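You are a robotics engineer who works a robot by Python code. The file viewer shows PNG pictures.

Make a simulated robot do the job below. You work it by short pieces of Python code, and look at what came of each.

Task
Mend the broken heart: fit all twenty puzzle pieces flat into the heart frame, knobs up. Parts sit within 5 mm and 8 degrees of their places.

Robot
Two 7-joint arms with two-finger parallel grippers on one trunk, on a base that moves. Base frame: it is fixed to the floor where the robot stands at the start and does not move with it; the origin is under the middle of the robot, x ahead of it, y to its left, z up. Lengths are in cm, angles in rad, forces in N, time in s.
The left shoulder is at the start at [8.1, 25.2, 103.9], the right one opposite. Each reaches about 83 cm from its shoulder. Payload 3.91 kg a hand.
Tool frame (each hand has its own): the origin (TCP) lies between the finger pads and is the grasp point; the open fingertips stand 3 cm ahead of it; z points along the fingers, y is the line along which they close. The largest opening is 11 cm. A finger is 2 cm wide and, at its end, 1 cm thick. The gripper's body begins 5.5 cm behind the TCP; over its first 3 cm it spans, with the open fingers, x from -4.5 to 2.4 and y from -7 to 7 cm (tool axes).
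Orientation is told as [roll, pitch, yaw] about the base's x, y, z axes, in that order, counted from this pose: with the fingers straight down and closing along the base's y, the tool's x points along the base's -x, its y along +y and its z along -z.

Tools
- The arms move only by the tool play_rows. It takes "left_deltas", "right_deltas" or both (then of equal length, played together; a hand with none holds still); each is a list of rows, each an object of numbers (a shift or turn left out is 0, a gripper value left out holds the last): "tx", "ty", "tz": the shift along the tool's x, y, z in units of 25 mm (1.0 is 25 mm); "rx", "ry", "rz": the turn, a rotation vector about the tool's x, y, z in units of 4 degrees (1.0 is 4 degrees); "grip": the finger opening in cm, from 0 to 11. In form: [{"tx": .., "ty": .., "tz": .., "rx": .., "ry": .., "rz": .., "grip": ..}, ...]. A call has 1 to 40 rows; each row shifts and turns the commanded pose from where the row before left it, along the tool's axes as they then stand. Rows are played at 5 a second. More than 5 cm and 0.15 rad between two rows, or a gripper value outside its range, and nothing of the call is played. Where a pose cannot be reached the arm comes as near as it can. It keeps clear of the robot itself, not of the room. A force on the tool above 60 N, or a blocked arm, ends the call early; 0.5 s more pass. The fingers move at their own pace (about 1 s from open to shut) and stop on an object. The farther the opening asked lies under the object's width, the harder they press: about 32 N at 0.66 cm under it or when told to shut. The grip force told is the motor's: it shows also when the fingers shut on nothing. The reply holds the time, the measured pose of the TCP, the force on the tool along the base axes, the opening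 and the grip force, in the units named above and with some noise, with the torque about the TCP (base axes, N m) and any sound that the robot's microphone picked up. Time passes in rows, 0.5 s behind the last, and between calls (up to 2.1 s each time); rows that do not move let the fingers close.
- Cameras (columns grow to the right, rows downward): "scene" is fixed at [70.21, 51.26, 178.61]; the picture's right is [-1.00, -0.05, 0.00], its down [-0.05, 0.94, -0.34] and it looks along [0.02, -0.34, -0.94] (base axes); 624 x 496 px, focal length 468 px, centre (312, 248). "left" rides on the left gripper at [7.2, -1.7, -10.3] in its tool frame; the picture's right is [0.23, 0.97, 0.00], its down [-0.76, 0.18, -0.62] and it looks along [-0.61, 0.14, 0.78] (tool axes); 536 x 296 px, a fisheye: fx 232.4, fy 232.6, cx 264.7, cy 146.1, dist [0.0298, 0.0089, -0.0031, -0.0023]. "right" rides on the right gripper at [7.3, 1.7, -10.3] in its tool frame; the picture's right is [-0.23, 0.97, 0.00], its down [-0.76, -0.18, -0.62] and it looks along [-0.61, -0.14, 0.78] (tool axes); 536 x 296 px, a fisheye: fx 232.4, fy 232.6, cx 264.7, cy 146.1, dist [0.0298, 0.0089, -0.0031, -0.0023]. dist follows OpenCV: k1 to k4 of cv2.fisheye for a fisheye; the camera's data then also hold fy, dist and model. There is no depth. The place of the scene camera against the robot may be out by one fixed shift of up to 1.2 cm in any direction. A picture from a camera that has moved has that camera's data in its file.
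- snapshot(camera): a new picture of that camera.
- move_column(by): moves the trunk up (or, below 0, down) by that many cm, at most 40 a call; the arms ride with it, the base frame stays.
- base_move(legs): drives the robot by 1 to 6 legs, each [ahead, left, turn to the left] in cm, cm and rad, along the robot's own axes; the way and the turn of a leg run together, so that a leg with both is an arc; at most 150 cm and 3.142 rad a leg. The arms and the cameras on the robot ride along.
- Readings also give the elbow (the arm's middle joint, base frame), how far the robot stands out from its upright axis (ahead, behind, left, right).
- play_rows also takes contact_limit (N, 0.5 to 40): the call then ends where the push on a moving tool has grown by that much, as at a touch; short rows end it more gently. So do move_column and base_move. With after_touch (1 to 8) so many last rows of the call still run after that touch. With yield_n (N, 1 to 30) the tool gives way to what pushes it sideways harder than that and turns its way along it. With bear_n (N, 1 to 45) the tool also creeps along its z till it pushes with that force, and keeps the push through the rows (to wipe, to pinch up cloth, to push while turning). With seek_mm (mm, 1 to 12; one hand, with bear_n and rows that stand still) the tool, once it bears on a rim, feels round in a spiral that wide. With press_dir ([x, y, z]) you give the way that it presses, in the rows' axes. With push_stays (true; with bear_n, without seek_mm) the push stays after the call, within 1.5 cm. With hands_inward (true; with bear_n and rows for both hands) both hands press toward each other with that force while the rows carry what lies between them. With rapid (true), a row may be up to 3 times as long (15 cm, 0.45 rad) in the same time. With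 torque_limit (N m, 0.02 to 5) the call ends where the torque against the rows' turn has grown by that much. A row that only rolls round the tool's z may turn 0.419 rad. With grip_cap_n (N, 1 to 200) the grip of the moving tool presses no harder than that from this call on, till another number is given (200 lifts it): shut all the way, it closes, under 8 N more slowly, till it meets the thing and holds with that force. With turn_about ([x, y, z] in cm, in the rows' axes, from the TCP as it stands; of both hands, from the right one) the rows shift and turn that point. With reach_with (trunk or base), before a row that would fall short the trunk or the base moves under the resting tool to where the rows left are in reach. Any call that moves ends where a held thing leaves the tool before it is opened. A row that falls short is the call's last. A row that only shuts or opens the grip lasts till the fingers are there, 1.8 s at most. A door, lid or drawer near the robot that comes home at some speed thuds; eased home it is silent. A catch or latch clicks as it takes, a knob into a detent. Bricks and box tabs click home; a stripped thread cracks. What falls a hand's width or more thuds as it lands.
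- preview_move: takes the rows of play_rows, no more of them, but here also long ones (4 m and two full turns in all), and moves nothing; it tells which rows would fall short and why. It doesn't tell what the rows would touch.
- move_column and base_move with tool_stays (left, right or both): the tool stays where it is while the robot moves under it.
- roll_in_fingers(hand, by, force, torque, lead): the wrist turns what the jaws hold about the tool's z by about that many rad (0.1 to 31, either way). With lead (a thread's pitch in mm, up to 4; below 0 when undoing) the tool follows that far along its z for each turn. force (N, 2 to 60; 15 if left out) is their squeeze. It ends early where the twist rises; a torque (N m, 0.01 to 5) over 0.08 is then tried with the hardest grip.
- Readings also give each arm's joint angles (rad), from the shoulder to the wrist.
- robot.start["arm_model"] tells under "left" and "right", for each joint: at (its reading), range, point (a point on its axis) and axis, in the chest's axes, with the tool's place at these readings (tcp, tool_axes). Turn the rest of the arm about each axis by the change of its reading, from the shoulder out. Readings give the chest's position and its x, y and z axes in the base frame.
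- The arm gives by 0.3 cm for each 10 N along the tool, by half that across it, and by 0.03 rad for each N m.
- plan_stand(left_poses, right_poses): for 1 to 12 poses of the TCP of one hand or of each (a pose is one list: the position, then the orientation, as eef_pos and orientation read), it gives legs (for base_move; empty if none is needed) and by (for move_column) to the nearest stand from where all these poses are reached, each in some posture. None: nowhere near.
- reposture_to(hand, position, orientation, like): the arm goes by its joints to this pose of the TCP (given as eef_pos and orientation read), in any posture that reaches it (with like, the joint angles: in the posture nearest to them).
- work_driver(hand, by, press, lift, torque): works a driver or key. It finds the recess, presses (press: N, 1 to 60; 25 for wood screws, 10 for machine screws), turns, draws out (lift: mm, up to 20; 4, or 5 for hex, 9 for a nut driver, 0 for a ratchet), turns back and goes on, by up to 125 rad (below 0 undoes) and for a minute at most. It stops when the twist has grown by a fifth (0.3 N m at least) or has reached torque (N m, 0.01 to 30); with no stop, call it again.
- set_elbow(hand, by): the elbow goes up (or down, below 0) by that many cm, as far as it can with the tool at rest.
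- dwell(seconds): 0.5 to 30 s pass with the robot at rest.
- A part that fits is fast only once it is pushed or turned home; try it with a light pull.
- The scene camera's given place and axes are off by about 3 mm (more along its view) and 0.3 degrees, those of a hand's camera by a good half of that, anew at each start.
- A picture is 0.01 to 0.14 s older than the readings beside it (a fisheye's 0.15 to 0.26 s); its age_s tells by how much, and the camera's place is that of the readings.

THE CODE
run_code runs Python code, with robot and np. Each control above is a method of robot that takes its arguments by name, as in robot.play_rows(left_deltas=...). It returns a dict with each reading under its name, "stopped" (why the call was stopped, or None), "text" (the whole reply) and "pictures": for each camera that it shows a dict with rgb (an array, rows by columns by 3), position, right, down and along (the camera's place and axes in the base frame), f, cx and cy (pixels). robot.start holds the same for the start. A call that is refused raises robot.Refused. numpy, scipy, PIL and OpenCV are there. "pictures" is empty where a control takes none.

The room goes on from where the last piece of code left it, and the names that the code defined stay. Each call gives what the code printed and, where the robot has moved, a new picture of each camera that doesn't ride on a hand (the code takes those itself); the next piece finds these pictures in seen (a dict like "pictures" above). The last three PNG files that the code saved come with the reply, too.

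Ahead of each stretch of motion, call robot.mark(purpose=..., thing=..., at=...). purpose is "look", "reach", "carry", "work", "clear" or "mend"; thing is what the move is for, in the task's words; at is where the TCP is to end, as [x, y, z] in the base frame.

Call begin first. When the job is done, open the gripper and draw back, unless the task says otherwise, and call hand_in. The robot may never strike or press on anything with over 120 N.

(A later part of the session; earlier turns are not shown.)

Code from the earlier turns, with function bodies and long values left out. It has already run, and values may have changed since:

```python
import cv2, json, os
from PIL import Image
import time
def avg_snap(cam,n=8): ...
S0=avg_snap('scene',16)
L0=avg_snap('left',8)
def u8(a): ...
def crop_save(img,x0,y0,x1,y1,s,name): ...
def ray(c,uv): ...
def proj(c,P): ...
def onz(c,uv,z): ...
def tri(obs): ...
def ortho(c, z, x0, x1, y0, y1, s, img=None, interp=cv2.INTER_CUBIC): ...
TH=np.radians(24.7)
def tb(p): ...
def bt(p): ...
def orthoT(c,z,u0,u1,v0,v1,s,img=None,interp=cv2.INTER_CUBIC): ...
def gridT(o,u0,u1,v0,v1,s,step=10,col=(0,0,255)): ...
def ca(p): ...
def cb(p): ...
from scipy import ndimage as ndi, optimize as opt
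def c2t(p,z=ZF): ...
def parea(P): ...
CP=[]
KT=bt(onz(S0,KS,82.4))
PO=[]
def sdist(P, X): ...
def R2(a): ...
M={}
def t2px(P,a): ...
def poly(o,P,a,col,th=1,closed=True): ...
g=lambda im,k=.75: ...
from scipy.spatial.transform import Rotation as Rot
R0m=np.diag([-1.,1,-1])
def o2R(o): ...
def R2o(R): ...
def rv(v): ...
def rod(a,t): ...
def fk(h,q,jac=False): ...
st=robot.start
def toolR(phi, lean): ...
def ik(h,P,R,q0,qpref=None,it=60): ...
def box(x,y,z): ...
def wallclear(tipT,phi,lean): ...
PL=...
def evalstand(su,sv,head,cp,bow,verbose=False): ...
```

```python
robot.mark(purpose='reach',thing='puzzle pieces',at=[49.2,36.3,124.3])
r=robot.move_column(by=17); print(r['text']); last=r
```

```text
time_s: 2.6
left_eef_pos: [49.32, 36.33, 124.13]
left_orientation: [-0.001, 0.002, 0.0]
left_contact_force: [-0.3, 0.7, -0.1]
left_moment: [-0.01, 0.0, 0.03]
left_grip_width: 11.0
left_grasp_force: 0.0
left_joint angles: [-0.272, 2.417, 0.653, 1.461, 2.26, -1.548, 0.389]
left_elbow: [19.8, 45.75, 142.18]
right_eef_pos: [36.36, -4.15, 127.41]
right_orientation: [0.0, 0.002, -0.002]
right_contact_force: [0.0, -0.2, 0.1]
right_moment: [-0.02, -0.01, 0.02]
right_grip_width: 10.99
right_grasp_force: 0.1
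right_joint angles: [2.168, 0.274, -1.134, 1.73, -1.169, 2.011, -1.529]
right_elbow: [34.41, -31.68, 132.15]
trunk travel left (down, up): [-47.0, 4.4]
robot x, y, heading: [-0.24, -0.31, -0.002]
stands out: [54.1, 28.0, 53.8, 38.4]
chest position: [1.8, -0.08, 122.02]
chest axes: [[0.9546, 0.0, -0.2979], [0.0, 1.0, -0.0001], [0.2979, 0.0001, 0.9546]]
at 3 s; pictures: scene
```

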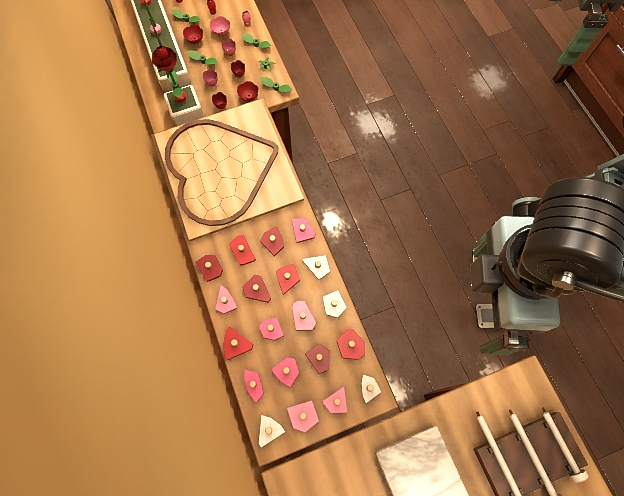

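```python
def evalstand2(bx,by,verbose=False):
    C=np.array([bx,by,0])+np.array([2.05,.2,122.0]); CRn=rv([0,np.arcsin(.2979),0])
    rows=[]
    q0=np.array([0.6,0.9,0.3,1.6,1.2,-1.5,1.0])
    for i,(p,l) in PL.items():
        m=M[i]
        for pos,ph in ((m['src'],np.radians(p)),(m['dst'],np.radians(p)+m['th'])):
            q=q0.copy()
            for f in (0,.5,1):
                R=toolR(ph*f,np.radians(l)); P=tb([*pos,82])-R[:,2]*2.4
                q,e,pts=ik('left',CRn.T@(P-C),CRn.T@R,q,qpref=q0,it=30)
            el=bt(CRn@pts[3]+C)
            rows.append(np.r_[q,e,el])
            if verbose: print(i,q,round(e,2),el)
    rows=np.array(rows); print((bx,by),bt([bx,by,0]),'\n min',rows.min(0),'\n max',rows.max(0))
evalstand2(47,-22,True); evalstand2(44,-22); evalstand2(46,-18)
```

```text
0 [ 0.18  1.05 -0.35  2.34  0.88 -1.62 -0.07] 0.0 [ 60.26   7.28 103.82]
0 [ 0.68  0.5  -0.52  1.91  0.66 -1.94  2.31] 0.0 [ 66.02 -10.45  94.55]
1 [ 0.42  1.   -0.34  1.95  1.22 -1.64 -1.67] 0.0 [ 63.77   4.7  103.13]
1 [ 0.81  0.28 -0.43  1.59  0.26 -1.79  0.92] 0.0 [ 67.35 -18.57  94.37]
2 [ 0.49  0.7  -0.17  1.86  0.76 -1.86  2.51] 0.0 [63.53 -2.21 96.69]
2 [ 1.05  0.08 -0.65  1.24  0.49 -1.81 -0.34] 0.0 [ 70.23 -27.64  98.59]
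3 [ 0.49  0.71 -0.16  1.8   0.57 -1.57  0.63] 0.0 [63.58 -1.94 96.91]
3 [ 0.74  0.1  -0.58  1.7   0.03 -1.88  1.12] 0.0 [ 63.16 -23.49  92.25]
4 [-0.25  0.76  0.31  2.32  0.82 -1.75  2.15] 0.0 [ 48.57   7.46 100.03]
4 [ 0.94  0.26 -0.81  1.63  0.64 -1.88  0.03] 0.0 [ 69.53 -21.26  96.28]
5 [-0.03  0.93  0.15  2.1   0.93 -1.68  1.9 ] 0.0 [ 55.75   7.74 101.95]
5 [ 0.83  0.44 -0.87  1.95  0.72 -1.9   0.24] 0.0 [ 68.5  -14.39  95.53]
6 [ 0.28  1.04 -0.11  1.85  1.02 -1.6  -0.06] 0.0 [ 61.99   6.58 104.13]
6 [ 0.78  0.28 -0.66  1.79  0.54 -1.98  2.21] 0.0 [ 66.31 -18.7   93.65]
7 [ 0.25  0.87  0.05  1.8   0.77 -1.41  0.36] 0.0 [ 60.18   4.26 100.04]
7 [ 0.82 -0.1  -0.58  1.46 -0.12 -1.91  1.41] 0.0 [ 62.41 -30.43  94.  ]
8 [-0.4   0.65  0.63  2.2   0.87 -1.73  0.67] 0.0 [ 43.39   7.39 100.37]
8 [ 0.82  0.5  -0.6   1.74  0.71 -1.87  0.82] 0.0 [ 69.14 -12.08  96.51]
9 [-0.23  0.84  0.49  2.    0.95 -1.68  0.32] 0.0 [ 50.88   8.74 101.91]
9 [ 0.94  0.21 -0.56  1.44  0.5  -1.88  1.1 ] 0.0 [ 69.65 -22.27  96.53]
10 [ 0.12  0.82  0.35  1.75  0.85 -1.77  2.39] 0.0 [57.04  5.07 99.32]
10 [ 0.86  0.5  -0.55  1.61  0.71 -1.84  0.17] 0.0 [ 70.29 -12.42  97.46]
11 [ 0.16  0.86  0.27  1.68  0.76 -1.41  0.4 ] 0.0 [ 58.29   5.33 100.17]
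11 [ 0.89  0.06 -0.5   1.41  0.16 -1.63  0.52] 0.0 [ 66.59 -26.41  95.08]
12 [-0.35  0.54  0.88  2.01  0.84 -1.8   1.34] 0.0 [41.98  5.3  98.36]
12 [ 0.87  0.43 -0.72  1.73  0.71 -1.87  0.09] 0.0 [ 69.77 -14.95  96.52]
13 [-0.24  0.75  0.72  1.82  0.91 -1.72  0.28] 0.0 [ 48.82   7.87 100.54]
13 [ 0.89  0.38 -0.58  1.57  0.63 -1.87  0.83] 0.0 [ 70.01 -16.57  96.57]
14 [-0.07  0.96  0.49  1.57  1.01 -1.61 -0.63] 0.0 [ 55.82   8.98 103.75]
14 [ 0.72  0.58 -0.49  1.81  0.73 -1.88  1.78] 0.0 [67.54 -8.54 96.31]
15 [ 0.07  0.84  0.54  1.5   0.89 -1.39 -0.15] 0.0 [ 56.45   6.23 100.35]
15 [ 0.73  0.35 -0.38  1.68  0.21 -1.78  1.01] 0.0 [ 66.22 -15.44  93.72]
16 [-0.41  0.63  1.01  1.75  0.92 -1.71 -1.58] 0.0 [ 42.68   7.84 101.09]
16 [ 0.79  0.57 -0.47  1.67  0.72 -1.85  1.05] 0.0 [69.05 -9.53 97.2 ]
17 [-0.2   0.6   1.03  1.65  0.88 -1.59 -0.51] 0.0 [46.21  5.49 97.9 ]
17 [ 0.86  0.14 -0.46  1.48  0.16 -1.8   0.98] 0.0 [ 67.16 -23.35  94.72]
18 [ 0.05  0.91  0.66  1.29  0.86 -1.67  0.77] 0.0 [ 56.85   7.72 102.4 ]
18 [ 0.8   0.53 -0.77  1.94  0.75 -1.88  0.06] 0.0 [ 68.57 -11.29  96.23]
(47, -22) [ 33.51 -39.63   0.  ] 
 min [ -0.41  -0.1   -0.87   1.24  -0.12  -1.98  -1.67   0.    41.98 -30.43  92.25] 
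 max [  1.05   1.05   1.03   2.34   1.22  -1.39   2.51   0.    70.29   8.98 104.13]
(44, -22) [ 30.78 -38.37   0.  ] 
 min [ -0.36  -0.13  -0.84   1.06  -0.12  -1.96  -1.71   0.    41.92 -30.76  93.24] 
 max [  1.11   1.04   0.95   2.25   1.2   -1.35   2.45   0.    68.45  10.15 105.08]
(46, -18) [ 34.27 -35.58   0.  ] 
 min [ -0.44  -0.18  -0.92   1.1   -0.13  -1.98  -1.58   0.    41.96 -29.49  92.93] 
 max [  1.09   0.98   0.98   2.36   1.17  -1.4    2.56   0.    71.34  13.16 103.8 ]
at 3 s; pictures: none, as the robot has not moved
```

```python
Pb=tb([76,-27,100]); Prel=Pb-np.array([47,-22,0]); R=toolR(0,np.radians(12))
C=np.array(last['chest position']); CRn=np.array(last['chest axes']).T
q0=np.array([0.6,0.9,0.3,1.6,1.2,-1.5,1.0])
q,e,pts=ik('left',CRn.T@(Prel-C),CRn.T@R,q0,qpref=q0); print(Prel,q,e,pts@CRn.T+C)
```

```text
[ 33.33  29.23 100.  ] [ 0.89  1.03 -0.58  2.49  1.12 -1.96  1.52] 0.009340577728206118 [[  3.71  18.12 121.42]
 [  3.71  25.12 121.42]
 [  6.53  33.7  117.17]
 [ 15.98  52.87 107.45]
 [ 22.3   45.39 110.59]
 [ 29.74  27.58 118.58]
 [ 30.78  28.06 113.2 ]]
at 3 s; pictures: none, as the robot has not moved
```

```python
fl=lambda a:[float(x) for x in a]
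Pb=tb([79.5,-11.9,100]); Prel=Pb-np.array([47,-22,0]); R=toolR(np.radians(65),0)
q,e,pts=ik('left',CRn.T@(Prel-C),CRn.T@R,q0,qpref=q0); print(Prel,q,e,pts[3]@CRn.T+C)
assert e<.1
robot.mark(purpose='reach',thing='red puzzle piece for the tip',at=fl(Pb))
r=robot.reposture_to(hand='left',position=fl(Prel),orientation=fl(R2o(R)),like=fl(q)); print(r['text']); last=r
if r['stopped'] is None and np.linalg.norm(np.array(r['left_eef_pos'])-Prel)<2:
    r=robot.base_move(legs=[[47,-22,0]]); print(r['text']); last=r
L1=avg_snap('left',4)
crop_save(L1['rgb'],0,0,536,296,2.5,'a.png')
```

```text
[ 30.2   44.41 100.  ] [-0.02  1.22  0.44  2.26  1.37 -1.85  2.1 ] 0.0041592493920908176 [  3.12  56.85 110.97]
time_s: 5.8
left_eef_pos: [30.22, 44.45, 99.96]
left_orientation: [0.003, -0.004, 1.565]
left_contact_force: [0.1, 0.7, -0.1]
left_moment: [-0.01, -0.03, -0.01]
left_grip_width: 11.0
left_grasp_force: 0.0
left_joint angles: [-0.124, 1.295, 0.496, 2.26, 1.407, -1.773, 2.115]
left_elbow: [2.82, 57.65, 113.16]
right_eef_pos: [36.31, -4.13, 127.4]
right_orientation: [0.0, -0.002, -0.002]
right_contact_force: [-1.0, -0.1, 0.2]
right_moment: [0.03, -0.03, -0.02]
right_grip_width: 10.99
right_grasp_force: 0.0
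right_joint angles: [2.171, 0.272, -1.133, 1.731, -1.169, 2.011, -1.527]
right_elbow: [34.41, -31.68, 132.15]
trunk travel left (down, up): [-47.0, 4.4]
robot x, y, heading: [-0.25, -0.31, -0.002]
stands out: [43.1, 28.0, 65.1, 38.3]
chest position: [1.79, -0.09, 122.0]
chest axes: [[0.9544, 0.0, -0.2984], [0.0, 1.0, 0.0], [0.2984, 0.0, 0.9544]]
time_s: 9.2
left_eef_pos: [77.55, 22.49, 99.95]
left_orientation: [0.001, -0.004, 1.57]
left_contact_force: [1.1, -0.6, 0.4]
left_moment: [0.01, 0.0, 0.03]
left_grip_width: 11.0
left_grasp_force: 0.1
left_joint angles: [-0.124, 1.295, 0.497, 2.26, 1.408, -1.775, 2.114]
left_elbow: [50.39, 35.44, 113.37]
right_eef_pos: [83.91, -26.12, 127.31]
right_orientation: [0.0, 0.001, 0.006]
right_contact_force: [-0.5, 0.3, -0.2]
right_moment: [0.03, 0.0, 0.0]
right_grip_width: 10.99
right_grasp_force: 0.0
right_joint angles: [2.171, 0.272, -1.133, 1.731, -1.169, 2.011, -1.527]
right_elbow: [82.7, -53.38, 132.56]
trunk travel left (down, up): [-46.9, 4.5]
robot x, y, heading: [47.6, -22.26, 0.005]
stands out: [43.2, 28.0, 65.1, 38.4]
chest position: [49.45, -22.2, 121.95]
chest axes: [[0.9543, 0.0059, -0.2989], [-0.0061, 1.0, 0.0002], [0.2989, 0.0016, 0.9543]]
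at 9 s; pictures: scene, a.png
```

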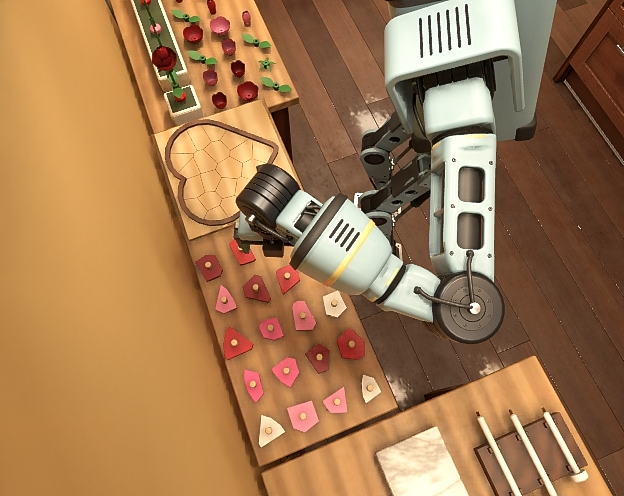

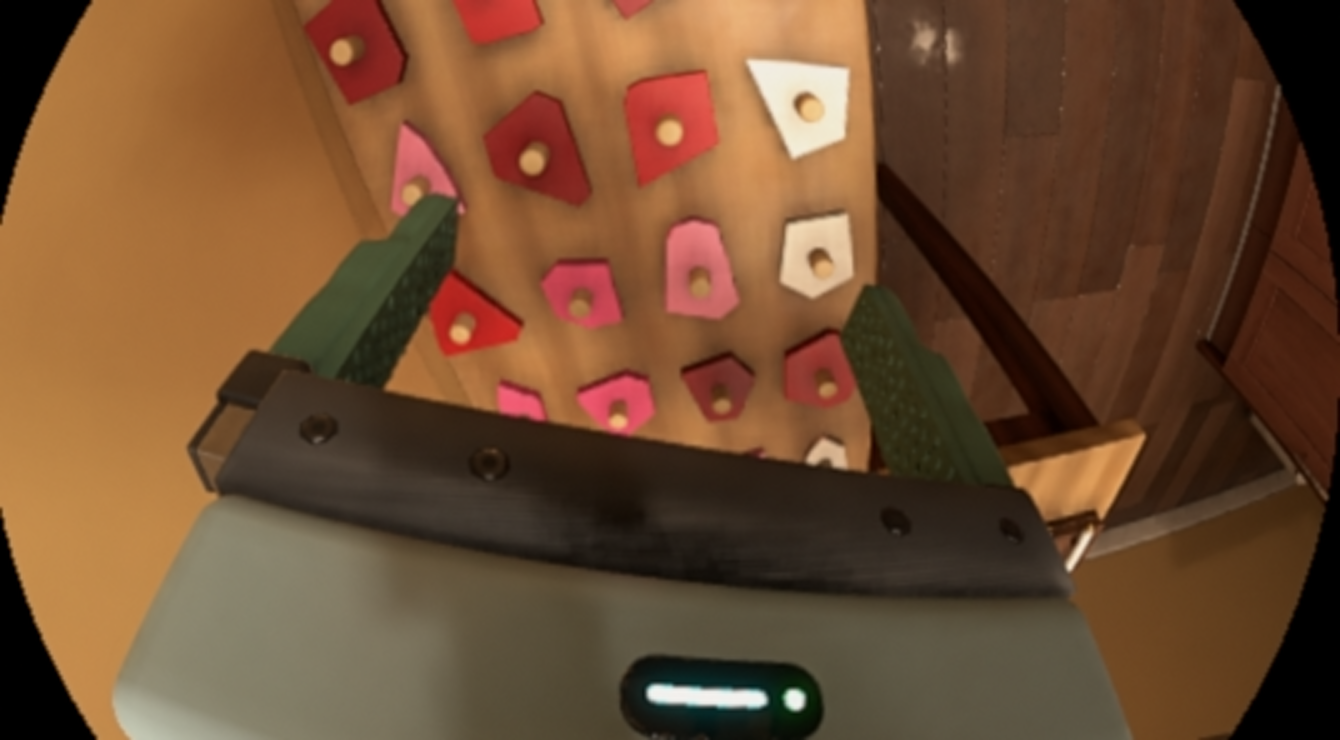

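```python
def snaps(cam,n):
    ps=[robot.snapshot(camera=cam)['pictures'][cam] for i in range(n)]
    q=dict(ps[-1]); q['rgb']=np.mean([p['rgb'].astype(np.float32) for p in ps],0)
    q['position']=np.mean([p['position'] for p in ps],0)
    Mx=np.mean([np.stack([p['right'],p['down'],p['along']]) for p in ps],0); a,_,b=np.linalg.svd(Mx); Mx=a@b
    q['right'],q['down'],q['along']=Mx
    return q,ps
L1,ps=snaps('left',8)
np.set_printoptions(precision=4)
print(np.array([np.r_[p['position'],p['right'],p['along'],p['age_s']] for p in ps]))
print('pix noise',np.std(ps[0]['rgb'].astype(float)-ps[1]['rgb'])/1.414)
def camM(c): return np.stack([c['right'],c['down'],c['along']])
Rt=o2R(last['left_orientation']); Pt=np.array(last['left_eef_pos'])
print('cam in tool',Rt.T@(L1['position']-Pt),camM(L1)@Rt)
Rt=o2R(st['left_orientation']); Pt=np.array(st['left_eef_pos'])
print('cam in tool',Rt.T@(L0['position']-Pt),camM(L0)@Rt)
np.set_printoptions(precision=2)
def big(c,s=2.5,gam=1): return u8(cv2.resize(g(c['rgb'],gam).astype(np.float32),None,fx=s,fy=s,interpolation=cv2.INTER_CUBIC)).copy()
def dpoly(o,c,P3,s,col,closed=True,off=(0,0)):
    uv=(proj(c,P3)-off+.5)*s-.5; cv2.polylines(o,[np.round(uv*16).astype(np.int32)],closed,col,1,cv2.LINE_AA,4)
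def at(P,z): 
    P=np.atleast_2d(P); return tb(np.c_[P[:,:2],np.full(len(P),z)])
circ=np.stack([np.cos(np.linspace(0,2*np.pi,24,endpoint=False)),np.sin(np.linspace(0,2*np.pi,24,endpoint=False))],1)
o=big(L1)
for i in range(20):
    dpoly(o,L1,at(PO[i],81),2.5,(0,255,0)); dpoly(o,L1,at(KT[i,:2]+.65*circ,82.4),2.5,(0,0,255))
Image.fromarray(o).save('a.png')
```

```text
[[ 79.39    15.14   110.22    -0.9735  -0.2287   0.0016  -0.1443   0.6086  -0.7802   0.193 ]
 [ 79.39    15.14   110.22    -0.9735  -0.2287   0.0016  -0.1443   0.6086  -0.7802   0.193 ]
 [ 79.39    15.14   110.22    -0.9735  -0.2287   0.0016  -0.1443   0.6086  -0.7802   0.193 ]
 [ 79.39    15.14   110.22    -0.9735  -0.2287   0.0016  -0.1443   0.6086  -0.7802   0.193 ]
 [ 79.39    15.14   110.22    -0.9735  -0.2287   0.0016  -0.1443   0.6086  -0.7802   0.193 ]
 [ 79.39    15.14   110.22    -0.9735  -0.2287   0.0016  -0.1443   0.6086  -0.7802   0.193 ]
 [ 79.39    15.14   110.22    -0.9735  -0.2287   0.0016  -0.1443   0.6086  -0.7802   0.193 ]
 [ 79.39    15.14   110.22    -0.9735  -0.2287   0.0016  -0.1443   0.6086  -0.7802   0.193 ]]
pix noise 1.7612841747624777
cam in tool [  7.3074  -1.8356 -10.3012] [[ 0.2295  0.9733 -0.0016]
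 [-0.7621  0.1787 -0.6223]
 [-0.6054  0.144   0.7828]]
cam in tool [  7.03  -1.7  -10.31] [[ 0.2293  0.9734 -0.0002]
 [-0.7604  0.179  -0.6244]
 [-0.6077  0.1434  0.7811]]
at 9 s; pictures: a.png
```

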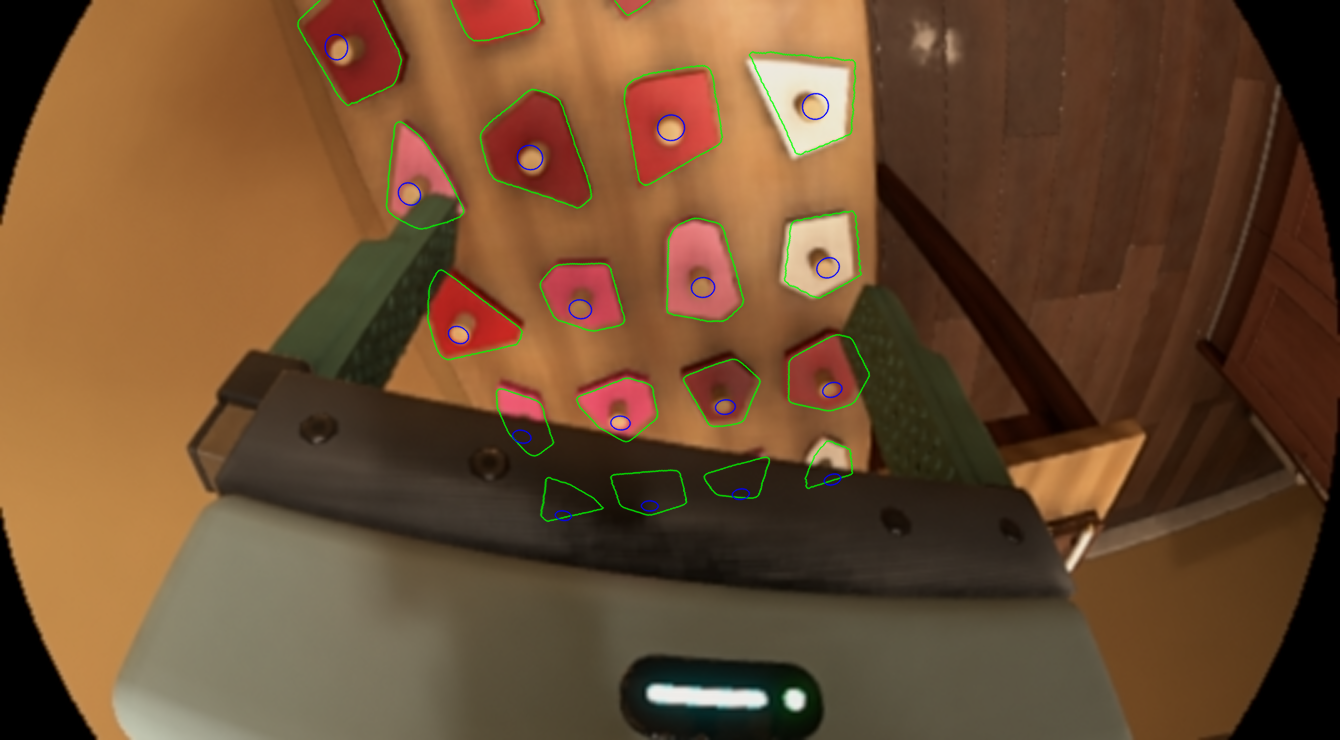

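```python
np.set_printoptions(precision=4)
LOG=[]
for k in range(6):
    r=robot.dwell(seconds=.5); p=robot.snapshot(camera='left')['pictures']['left']
    P,Rt,_,_=fk('left',r['left_joint angles']); CRn=np.array(r['chest axes']).T; Pf=CRn@P+r['chest position']
    print(r['time_s'],r['left_eef_pos'],r['left_orientation'],'cam',p['position'],p['along'],'fk',Pf,R2o(CRn@Rt),r['left_contact_force'],r['chest position'],r['robot x, y, heading'])
    LOG.append((r,p))
np.set_printoptions(precision=2)
last=r
```

```text
9.8 [77.53, 22.5, 99.96] [0.001, -0.004, 1.57] cam [ 79.37  15.15 110.23] [-0.1441  0.6086 -0.7803] fk [77.5369 22.4196 99.897 ] [ 0.0028 -0.0034  1.5711] [0.0, -0.1, -0.9] [49.43, -22.19, 121.95] [47.62, -22.27, 0.007]
10.3 [77.52, 22.5, 99.96] [0.001, -0.004, 1.57] cam [ 79.36  15.16 110.23] [-0.144   0.6086 -0.7803] fk [77.5282 22.4196 99.9003] [ 0.0027 -0.0034  1.5711] [-0.2, 0.0, -0.5] [49.42, -22.19, 121.95] [47.62, -22.27, 0.007]
10.8 [77.52, 22.5, 99.96] [0.001, -0.004, 1.57] cam [ 79.36  15.16 110.23] [-0.144   0.6086 -0.7803] fk [77.5182 22.4196 99.9003] [ 0.0027 -0.0034  1.5711] [-0.7, 0.5, 0.3] [49.41, -22.19, 121.95] [47.62, -22.27, 0.007]
11.3 [77.52, 22.5, 99.96] [0.001, -0.004, 1.57] cam [ 79.36  15.16 110.23] [-0.144   0.6086 -0.7803] fk [77.5182 22.4196 99.9003] [ 0.0027 -0.0034  1.5711] [-0.2, 0.0, 0.0] [49.41, -22.19, 121.95] [47.62, -22.27, 0.007]
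11.8 [77.52, 22.5, 99.96] [0.001, -0.004, 1.57] cam [ 79.36  15.16 110.23] [-0.144   0.6086 -0.7803] fk [77.5182 22.4196 99.9003] [ 0.0027 -0.0034  1.5711] [0.4, 0.5, -0.3] [49.41, -22.19, 121.95] [47.62, -22.27, 0.007]
12.3 [77.52, 22.5, 99.96] [0.001, -0.004, 1.57] cam [ 79.36  15.16 110.23] [-0.144   0.6085 -0.7803] fk [77.5182 22.4196 99.9003] [ 0.0027 -0.0034  1.5711] [0.0, 1.2, 0.4] [49.41, -22.19, 121.95] [47.62, -22.27, 0.007]
at 12 s; pictures: scene
```

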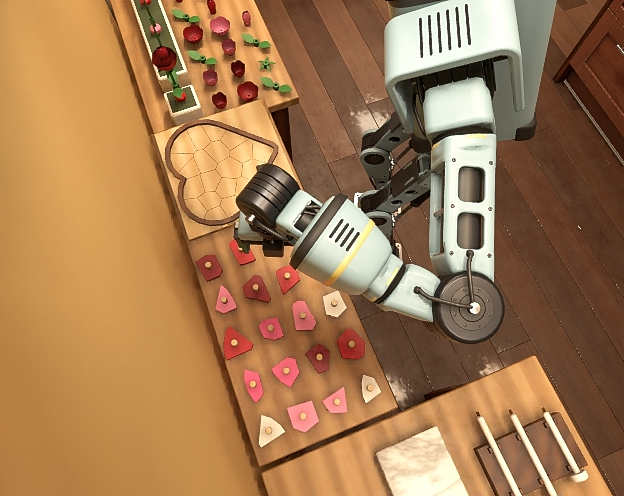

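```python
ZG=2.4
def meas(r=None):
    r=r or last; return np.array(r['left_eef_pos']),o2R(r['left_orientation'])
def pose2T(P,R):
    tip=bt(P+R[:,2]*ZG); Rr=rv([0,0,-TH])@R@R0m.T
    e=Rot.from_matrix(Rr).as_euler('xyz'); return tip,e[2],-e[1],e[0]
def T2pose(tip,phi,lean,roll=0.):
    R=rv([0,0,TH+phi])@rv([0,-lean,0])@rv([roll,0,0])@R0m; return tb(tip)-R[:,2]*ZG,R
def rows_from(poses,grips=None,start=None):
    P,R=start or meas(); rows=[]
    for k,(P1,R1) in enumerate(poses):
        d=R.T@(P1-P)/2.5; w=np.degrees(Rot.from_matrix(R.T@R1).as_rotvec())/4
        row=dict(tx=float(d[0]),ty=float(d[1]),tz=float(d[2]),rx=float(w[0]),ry=float(w[1]),rz=float(w[2]))
        if grips is not None and grips[k] is not None: row['grip']=float(grips[k])
        rows.append(row); P,R=P1,R1
    return rows
def ss(x): x=np.clip(x,0,1); return x*x*(3-2*x)
def resample(fun,vmax=4.2,wmax=.135,acc=1.3,v0=.5,v1=.35,nmin=2,vcap=None):
    # fun(s)->(tip,phi,lean,roll); rows with a smooth speed profile
    S=np.linspace(0,1,401); Ps=[T2pose(*fun(s)) for s in S]
    dl=np.array([max(np.linalg.norm(b[0]-a[0]),np.linalg.norm(Rot.from_matrix(a[1].T@b[1]).as_rotvec())*vmax/wmax) for a,b in zip(Ps[:-1],Ps[1:])])+1e-9
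    Lc=np.r_[0,np.cumsum(dl)]; Lm=(Lc[1:]+Lc[:-1])/2
    v=np.minimum(vmax,np.minimum(np.sqrt(v0**2+2*acc*Lm),np.sqrt(v1**2+2*acc*(Lc[-1]-Lm))))
    Tt=np.r_[0,np.cumsum(dl/v)]; n=max(nmin,int(np.ceil(Tt[-1])))
    return [fun(s) for s in np.interp(np.arange(1,n+1)/n*Tt[-1],Tt,S)]
def line_to(tip1,phi1,lean1,roll1=0.,**kw):
    t0,p0,l0,r0=pose2T(*meas()); p0=phi1+(p0-phi1+np.pi)%(2*np.pi)-np.pi; tip1=np.array(tip1,float)
    return resample(lambda s:(t0+(tip1-t0)*s,p0+(phi1-p0)*s,l0+(lean1-l0)*s,r0+(roll1-r0)*s),**kw)
def play(rows,show=True,**kw):
    global last
    r=robot.play_rows(left_deltas=rows,**kw); last=r
    if show: rep(r)
    return r
def rep(r):
    t,p,l,ro=pose2T(*meas(r))
    print('t=%.1f'%r['time_s'],'tip',t,'phi %.2f lean %.2f roll %.2f'%tuple(np.degrees([p,l,ro])),'F',r['left_contact_force'],'M',r['left_moment'],'grip',r['left_grip_width'],r['left_grasp_force'],'q',np.round(r['left_joint angles'],2),'STOP: '+str(r['stopped']) if r['stopped'] else '', [v for k,v in r.items() if 'sound' in k or 'heard' in k] or '')
PICS={}
def look(name,n=3):
    c,_=snaps('left',n); c['P'],c['R']=meas(); c['grip']=last['left_grip_width']; c['q']=last['left_joint angles']; PICS[name]=c; return c
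L1=look('over5',6); L0['P'],L0['R']=meas(st)
tip=[*M[5]['src'],85.2]
way=line_to(tip,np.radians(65),0)
robot.mark(purpose='reach',thing='red puzzle piece for the tip',at=fl(T2pose(tip,np.radians(65),0)[0]))
r=play(rows_from([T2pose(*w) for w in way],[2.8]*len(way))); print(len(way),r['pictures'].keys(),tip)
c=look('h5',4); o=big(c)
for i in range(20):
    dpoly(o,c,at(PO[i],80.5),2.5,(0,255,0)); dpoly(o,c,at(KT[i,:2]+.65*circ,81.9),2.5,(0,0,255))
Image.fromarray(o).save('a.png'); crop_save(c['rgb'],180,10,380,170,6,'b.png')
print('cam in tool',c['R'].T@(c['position']-c['P']))
```

```text
t=13.9 tip [ 79.45 -11.97  85.08] phi 65.14 lean 0.23 roll 0.17 F [0.2, -0.1, -1.0] M [-0.01, 0.04, -0.03] grip 2.77 0.2 q [-0.13  1.23  0.13  2.15  1.13 -1.49  2.07]  
6 dict_keys([]) [np.float64(79.54625373810845), np.float64(-11.862226339829686), 85.2]
cam in tool [  7.3   -1.85 -10.4 ]
at 14 s; pictures: scene, a.png, b.png
```

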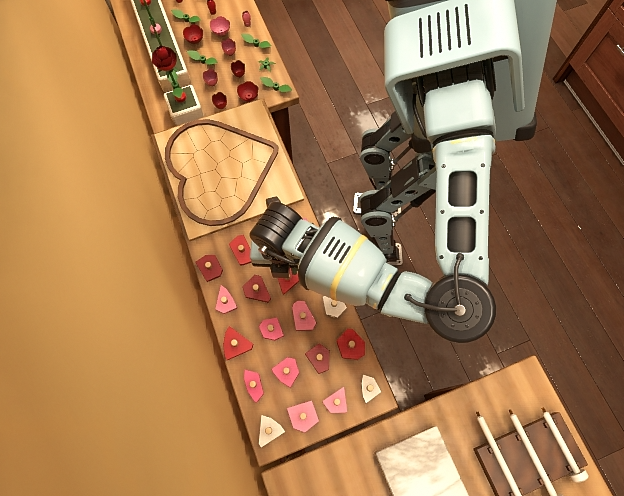

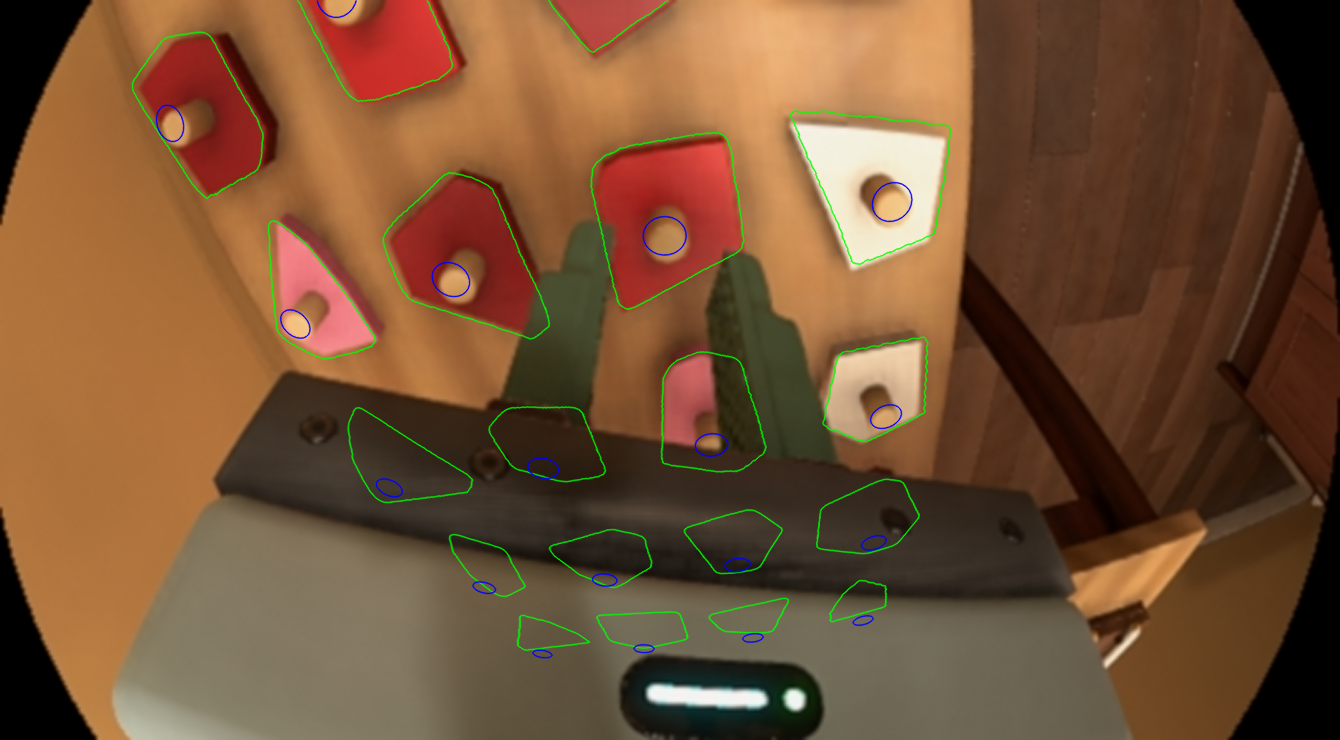

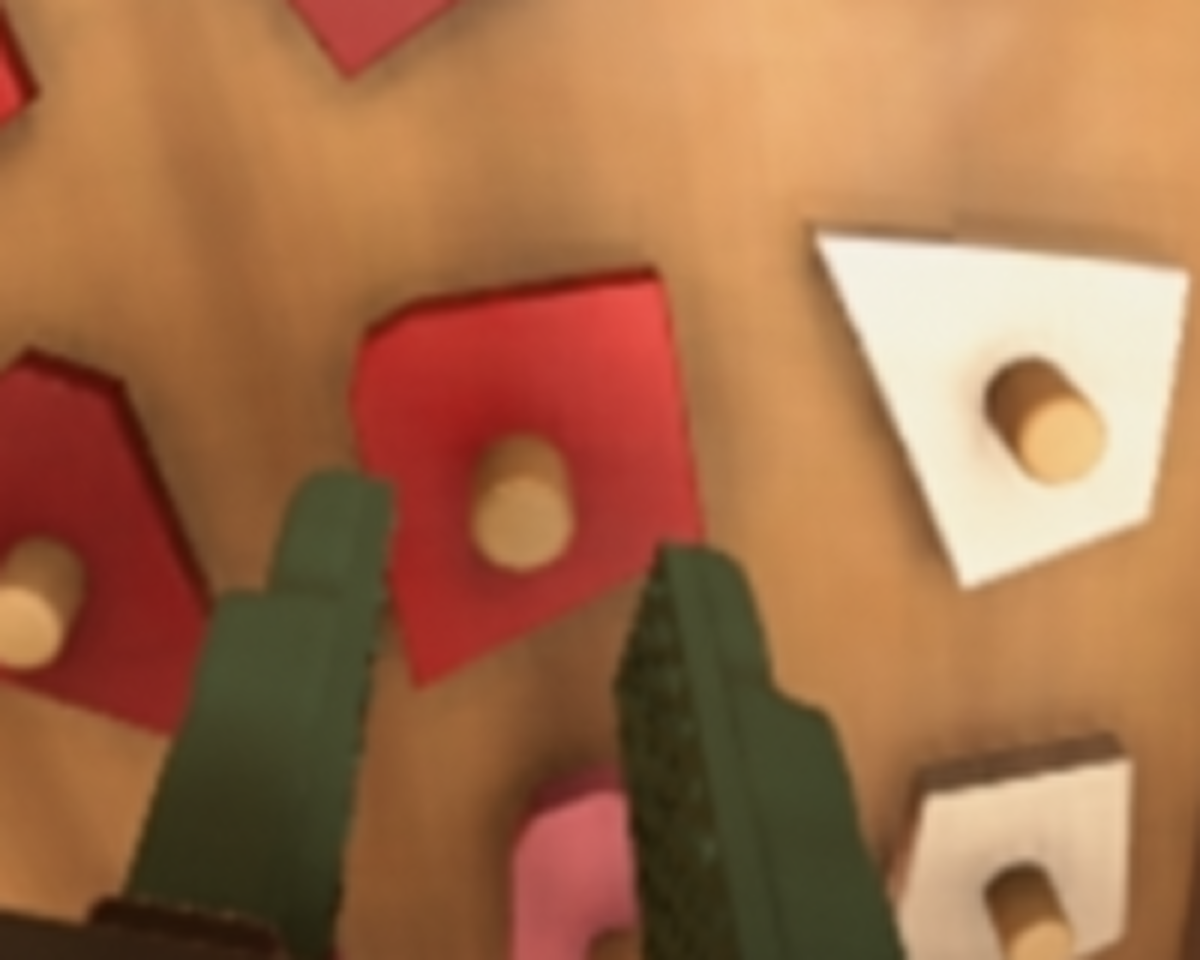

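```python
def toolpts(c,Pt): return np.array(Pt)@c['R'].T+c['P']
def fing(c,w=None):
    w=(c['grip'] if w is None else w)/2; out=[]
    for sgn in (1,-1):
        out+= [[(1,sgn*w,3),(-1,sgn*w,3),(-1,sgn*w,-3),(1,sgn*w,-3)],[(1,sgn*w,3),(1,sgn*(w+1),3),(1,sgn*(w+1),0),(1,sgn*w,0)]]
    return out
def cropv(c,x0,y0,x1,y1,s,gam=.7): return u8(cv2.resize(g(c['rgb'][y0:y1,x0:x1],gam).astype(np.float32),None,fx=s,fy=s,interpolation=cv2.INTER_CUBIC)).copy()
c=PICS['h5']; o=cropv(c,190,70,350,190,8)
for f_ in fing(c): dpoly(o,c,toolpts(c,f_),8,(255,255,0),off=(190,70))
Image.fromarray(o).save('a.png')
c=L1; o=cropv(c,120,60,420,200,4)
for f_ in fing(c): dpoly(o,c,toolpts(c,f_),4,(255,255,0),off=(120,60))
Image.fromarray(o).save('b.png')
crop_save(L1['rgb'],180,10,360,140,7,'c.png')
```

```text
at 14 s; pictures: a.png, b.png, c.png
```

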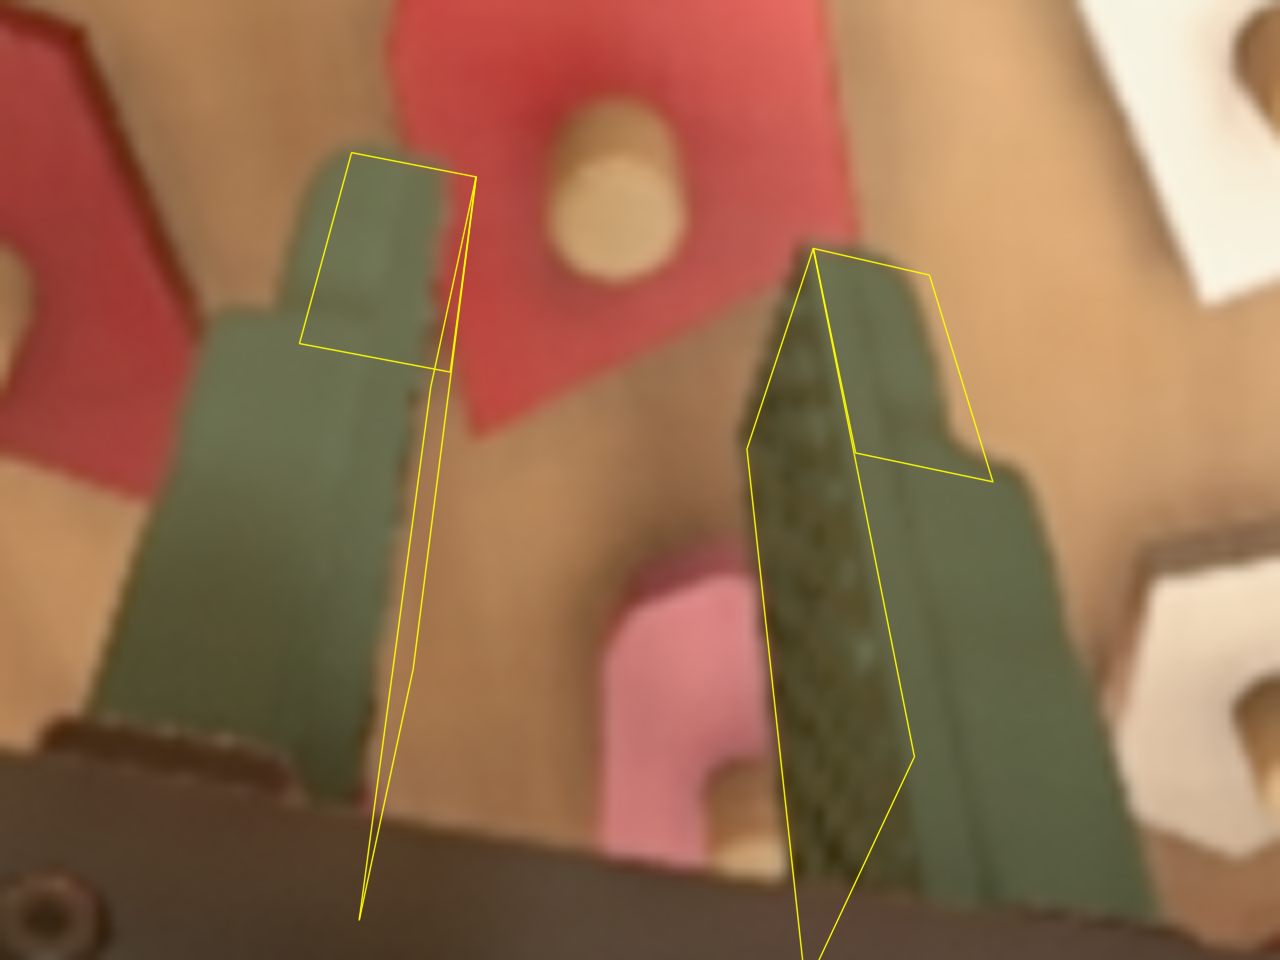

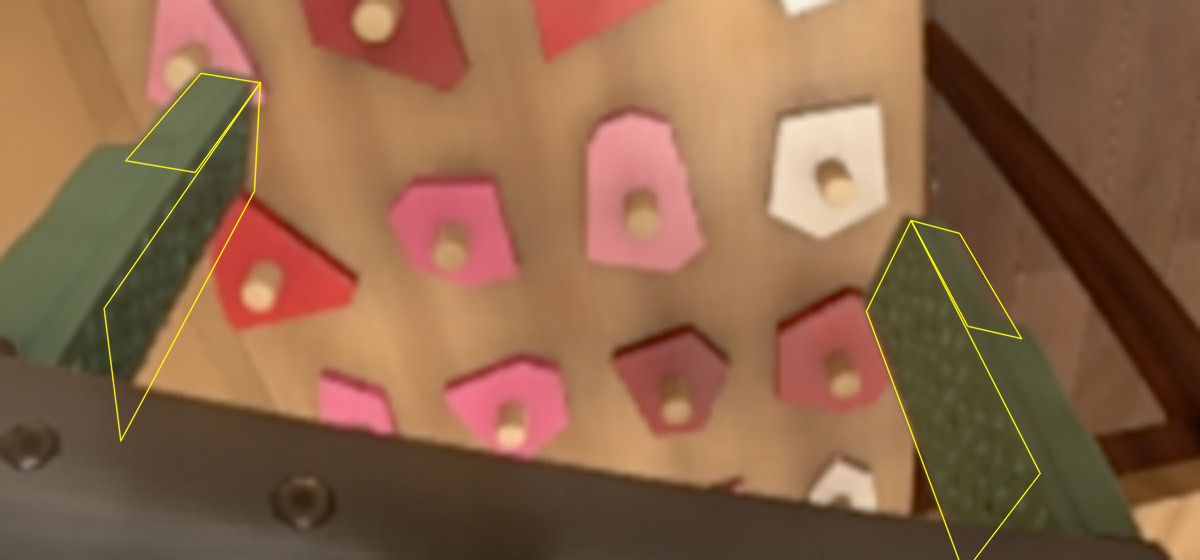

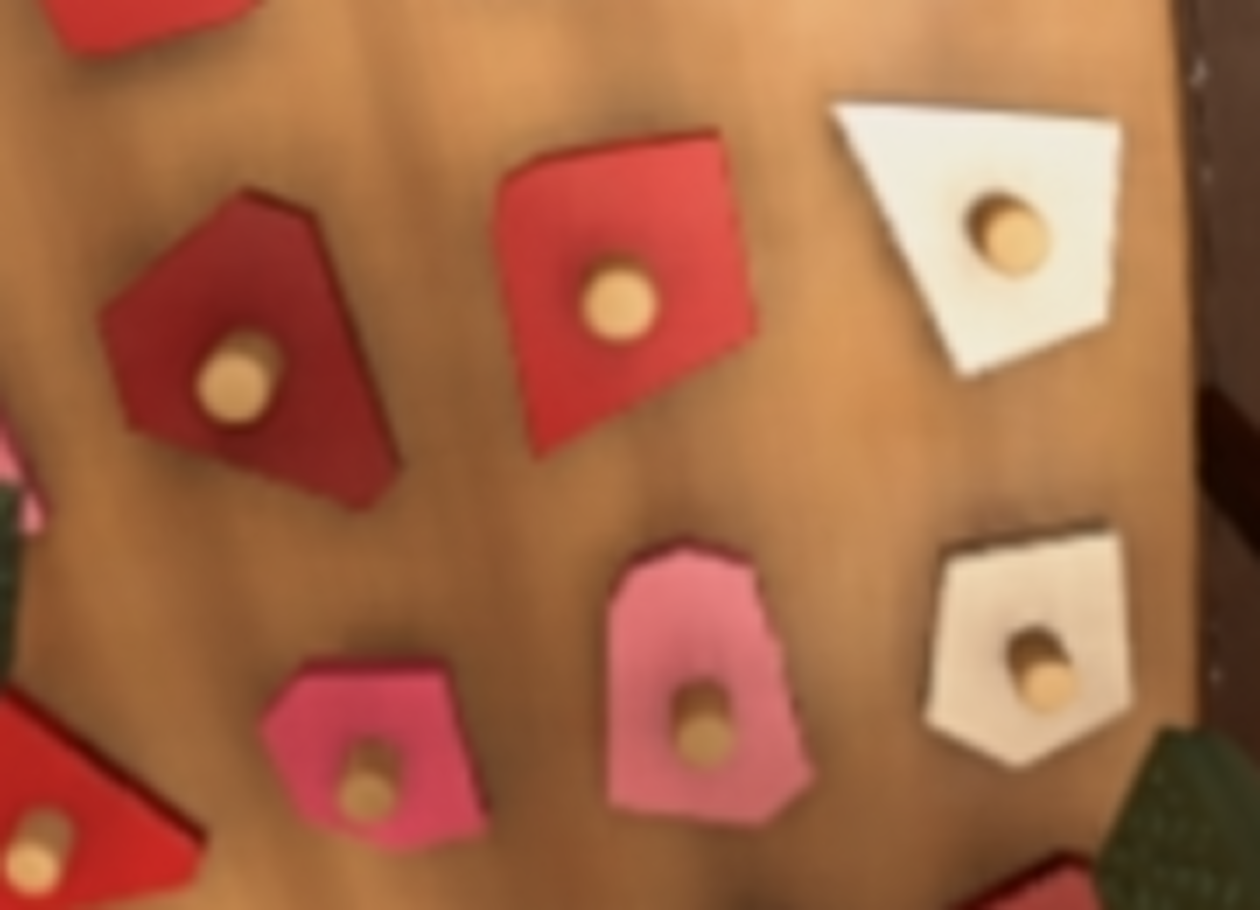

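```python
from scipy.special import ndtr
MOUNT=dict(t=np.array([7.25,-1.70,-10.33]),C=None)
Cn=np.mean([camM(PICS[k])@PICS[k]['R'] for k in ('over5','h5')]+[camM(L0)@L0['R']],0); a_,_,b_=np.linalg.svd(Cn); MOUNT['C']=a_@b_
def mkcam(c,P=None,R=None,dm=np.zeros(6)):
    q=dict(c); P=c['P'] if P is None else P; R=c['R'] if R is None else R
    q['position']=P+R@(MOUNT['t']+dm[:3]); Mx=MOUNT['C']@rv(dm[3:]).T@R.T
    q['right'],q['down'],q['along']=Mx; q['P'],q['R']=P,R; return q
def fillm(m,c,P3,hull=True):
    uv=proj(c,P3).astype(np.float32)
    if hull: uv=cv2.convexHull(uv)[:,0]
    cv2.fillPoly(m,[np.round(np.clip(uv,-2000,2000)*16).astype(np.int32)],1,8,4)
def dens(P,n=6):
    P=np.array(P,float); Q=np.roll(P,-1,0); return np.concatenate([P+(Q-P)*t for t in np.arange(n)/n],1).reshape(-1,P.shape[1])
def handmask(c):
    m=np.zeros((296,536),np.uint8)
    cv2.fillPoly(m,[np.array([(0,190),(80,190),(113,146),(200,159),(300,177),(413,194),(435,240),(536,240),(536,296),(0,296)],np.int32)],1)
    w=c['grip']/2
    for s_ in (1,-1):
        for b in (box((-1.05,1.05),(s_*w,s_*(w+1.05)),(3.05,.3)),box((-1.1,1.1),(s_*w,s_*(w+1.65)),(.45,-2.5)),box((-1.1,1.1),(s_*w,s_*(w+1.8)),(-2.5,-4.8)),box((-1.3,1.3),(s_*(w+.2),s_*(w+2)),(-4.4,-5.5))):
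            fillm(m,c,toolpts(c,b))
    yy,xx=np.mgrid[:296,:536]; m[np.hypot(xx-264.7,yy-146)>258]=1; m[:1]=1
    return m
def knobmask(m,c,k2,zt,r=.66,h=1.45):
    fillm(m,c,np.r_[at(k2+r*circ,zt),at(k2+r*circ,zt+h)])
def sample(img,uv): 
    sh=uv.shape[:-1]; uv=uv.reshape(1,-1,2).astype(np.float32)
    return np.stack([ndi.map_coordinates(img[...,k],[uv[0,:,1],uv[0,:,0]],order=1,mode='nearest') for k in range(3)],-1).reshape(sh+(3,))
SIG=.95
def edge_obs(c,A,B,down,mask,D=3,kind='step',gs=6.,end=2.,W=3.5,maxout=None):
    # A,B: 3D ends of a top edge (outline ccw seen from above); down: 3D vector of the side face. Returns rows [t,u,v,nx,ny,weight]
    a,b=proj(c,np.array([A,B])); Lp=np.linalg.norm(b-a)
    if Lp<2*end+2: return []
    ng=max(1,int(round((Lp-2*end)/gs))); ed=np.linspace(end/Lp,1-end/Lp,ng+1); out=[]
    nout=np.cross(B-A,[0,0,1.]); nout/=np.linalg.norm(nout)
    for k in range(ng):
        t=np.linspace(ed[k],ed[k+1],9)[1::2]; t=np.r_[t,(ed[k]+ed[k+1])/2]; X=A+(B-A)*t[:,None]
        uv=proj(c,X); tg=proj(c,X+(B-A)*.01)-uv; tg/=np.linalg.norm(tg,axis=1,keepdims=True); n=tg[:,::-1]*[1,-1]
        if (proj(c,X[-1]+nout*.05)-uv[-1])@n[-1]<0: n=-n
        w=max(0.,float((proj(c,X[-1]+down)-uv[-1])@n[-1])) if down is not None else 0.
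        wo=w+W if maxout is None else min(w+W,maxout)
        s=np.arange(-W-D*.6,wo+D*.6+.01,.5); G=uv[:,None]+n[:,None]*s[None,:,None]
        gi=np.round(G).astype(int)
        if gi.min()<0 or gi[...,0].max()>=mask.shape[1] or gi[...,1].max()>=mask.shape[0] or mask[gi[...,1],gi[...,0]].any(): continue
        I=sample(c['rgb'],G).mean(0); ds=np.arange(-D,D+.001,.1); x=s[None]-ds[:,None]
        if kind=='line':
            Bm=np.stack([np.ones_like(x),x/4,np.exp(-x*x/(2*1.05**2))],-1); reg=np.diag([0,0,0.])
        else:
            e1=ndtr(x/SIG); e2=ndtr((x-w)/SIG)
            Bm=np.stack([1-e1+.6*(e1-e2),e2,e1-e2,e2*np.clip(x-w,0,None)/4,(1-e1)*np.clip(-x,0,None)/4],-1); reg=np.diag([0,0,.15,.15,.4])
        H=np.einsum('dsi,dsj->dij',Bm,Bm)+reg+1e-6*np.eye(Bm.shape[2]); y=np.einsum('dsi,sc->dic',Bm,I); co=np.linalg.solve(H,y)
        E=(I**2).sum()-np.einsum('dic,dic->d',co,y)
        if kind=='line': E=np.where(co[:,2].sum(1)<0,E,E.max())
        j=int(np.argmin(E))
        if j in (0,len(ds)-1): continue
        j0,j1=max(j-4,0),min(j+4,len(ds)-1); pc=np.polyfit(ds[j0:j1+1]-ds[j],E[j0:j1+1],2)
        if pc[0]<=0: continue
        d=ds[j]+np.clip(-pc[1]/2/pc[0],-.1,.1); sd=np.sqrt((E[j]/(3*len(s))+.5)*6/pc[0])
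        p=uv[-1]+n[-1]*d; out.append([t[-1],*p,*n[-1],1/np.hypot(sd,.12)])
    return out
def inset(P,d):
    E=np.roll(P,-1,0)-P; n=E[:,::-1]*[1,-1]/np.linalg.norm(E,axis=1,keepdims=True); n0=np.roll(n,1,0)
    return P-d*(n+n0)/(1+(n*n0).sum(1,keepdims=True))
SH={i:inset(CP[m['cell']],.08)-m['dst'] for i,m in M.items()}   # outline about the knob, as it lies in the heart
POSE={i:np.r_[m['src'],-m['th']] for i,m in M.items()}
def place2(S,p): return S@R2(p[2]).T+p[:2]
ZT=80.45; TK=.8
def piece_obs(c,S,p,zt,mask,D=3,**kw):
    P=at(place2(S,p),zt); ob=[]
    for e in range(len(S)):
        ob+=[[e]+o for o in edge_obs(c,P[e],P[(e+1)%len(S)],np.array([0,0,-TK]),mask,D,**kw)]
    return np.array(ob).reshape(-1,7)
def obs_res(c,P3,ob):
    e=ob[:,0].astype(int); X=P3[e]+(P3[(e+1)%len(P3)]-P3[e])*ob[:,1:2]
    return ((proj(c,X)-ob[:,2:4])*ob[:,4:6]).sum(1)
def tablemask(c,zt):
    m=handmask(c)
    for i,p in POSE.items(): knobmask(m,c,p[:2],zt)
    return cv2.dilate(m,np.ones((3,3),np.uint8))
def fit_piece(c,i,zt,mask,Ds=(6,3,2),shape=True,S=None,p=None):
    S=SH[i].copy() if S is None else S.copy(); p=POSE[i].copy() if p is None else p.copy(); S0_=S.copy()
    for k,D in enumerate(Ds):
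        ob=piece_obs(c,S,p,zt,mask,D)
        if len(ob)<5: return None
        p=opt.least_squares(lambda q:np.r_[obs_res(c,at(place2(S,q),zt),ob)*ob[:,6],(q-p)*[1,1,3]],p,loss='soft_l1').x
        if shape and k>0:
            S=opt.least_squares(lambda q:np.r_[obs_res(c,at(place2(q.reshape(-1,2),p),zt),ob)*ob[:,6],(q-S0_.ravel())/.15],S.ravel(),loss='soft_l1').x.reshape(-1,2)
    return S,p,ob,obs_res(c,at(place2(S,p),zt),ob)
t=time.time(); FIT={}
for nm,ids in (('h5',[3,4,5,6,7,8]),('over5',[3,4,5,6,8,9,10,11,12,13,14])):
    c=mkcam(PICS[nm]); mk=tablemask(c,ZT); o=big(c,4)
    for i in ids:
        f=fit_piece(c,i,ZT,mk)
        if f is None: print(i,'none'); continue
        S,p,ob,res=f; FIT[nm,i]=f; print(nm,i,len(ob),'rms %.2f'%res.std(),'dp',p[:2]-POSE[i][:2],'%.2f'%np.degrees(p[2]-POSE[i][2]),'area %.2f cell %.2f'%(parea(S)[0],parea(CP[M[i]['cell']])[0]))
        dpoly(o,c,at(dens(place2(S,p)),ZT),4,(0,255,0))
        for b in ob: cv2.circle(o,tuple(int(x) for x in (b[2:4]+.5)*4),2,(0,0,255),-1)
    Image.fromarray(o[:800,350:1650]).save(nm+'.png')
print(time.time()-t)
```

```text
h5 3 20 rms 0.04 dp [-0.32  0.33] -0.39 area 22.33 cell 25.24
h5 4 31 rms 0.05 dp [0.01 0.43] -0.24 area 18.46 cell 20.34
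h5 5 21 rms 0.38 dp [-0.15  0.24] 0.37 area 20.19 cell 20.96
h5 6 19 rms 0.04 dp [-0.31  0.31] 2.93 area 22.31 cell 24.85
h5 7 18 rms 0.21 dp [-0.37  0.16] -0.13 area 16.19 cell 17.72
h5 8 9 rms 0.02 dp [0.09 0.26] -0.45 area 19.44 cell 20.80
over5 3 11 rms 0.07 dp [0.02 0.4 ] -0.95 area 23.18 cell 25.24
over5 4 20 rms 0.04 dp [0.04 0.65] -0.11 area 19.06 cell 20.34
over5 5 21 rms 0.22 dp [0.02 0.45] 0.00 area 21.08 cell 20.96
over5 6 20 rms 0.06 dp [-0.    0.48] 0.23 area 22.94 cell 24.85
over5 8 14 rms 0.05 dp [0.08 0.59] -0.88 area 19.43 cell 20.80
over5 9 15 rms 0.13 dp [0.09 0.47] 0.86 area 22.49 cell 23.90
over5 10 6 rms 0.04 dp [0.04 0.45] -0.35 area 16.49 cell 17.65
over5 11 8 rms 0.05 dp [0.1  0.38] 0.05 area 24.94 cell 26.71
over5 12 7 rms 0.01 dp [0.1  0.51] -0.45 area 26.50 cell 28.14
13 none
14 none
4.087988376617432
at 14 s; pictures: h5.png, over5.png
```

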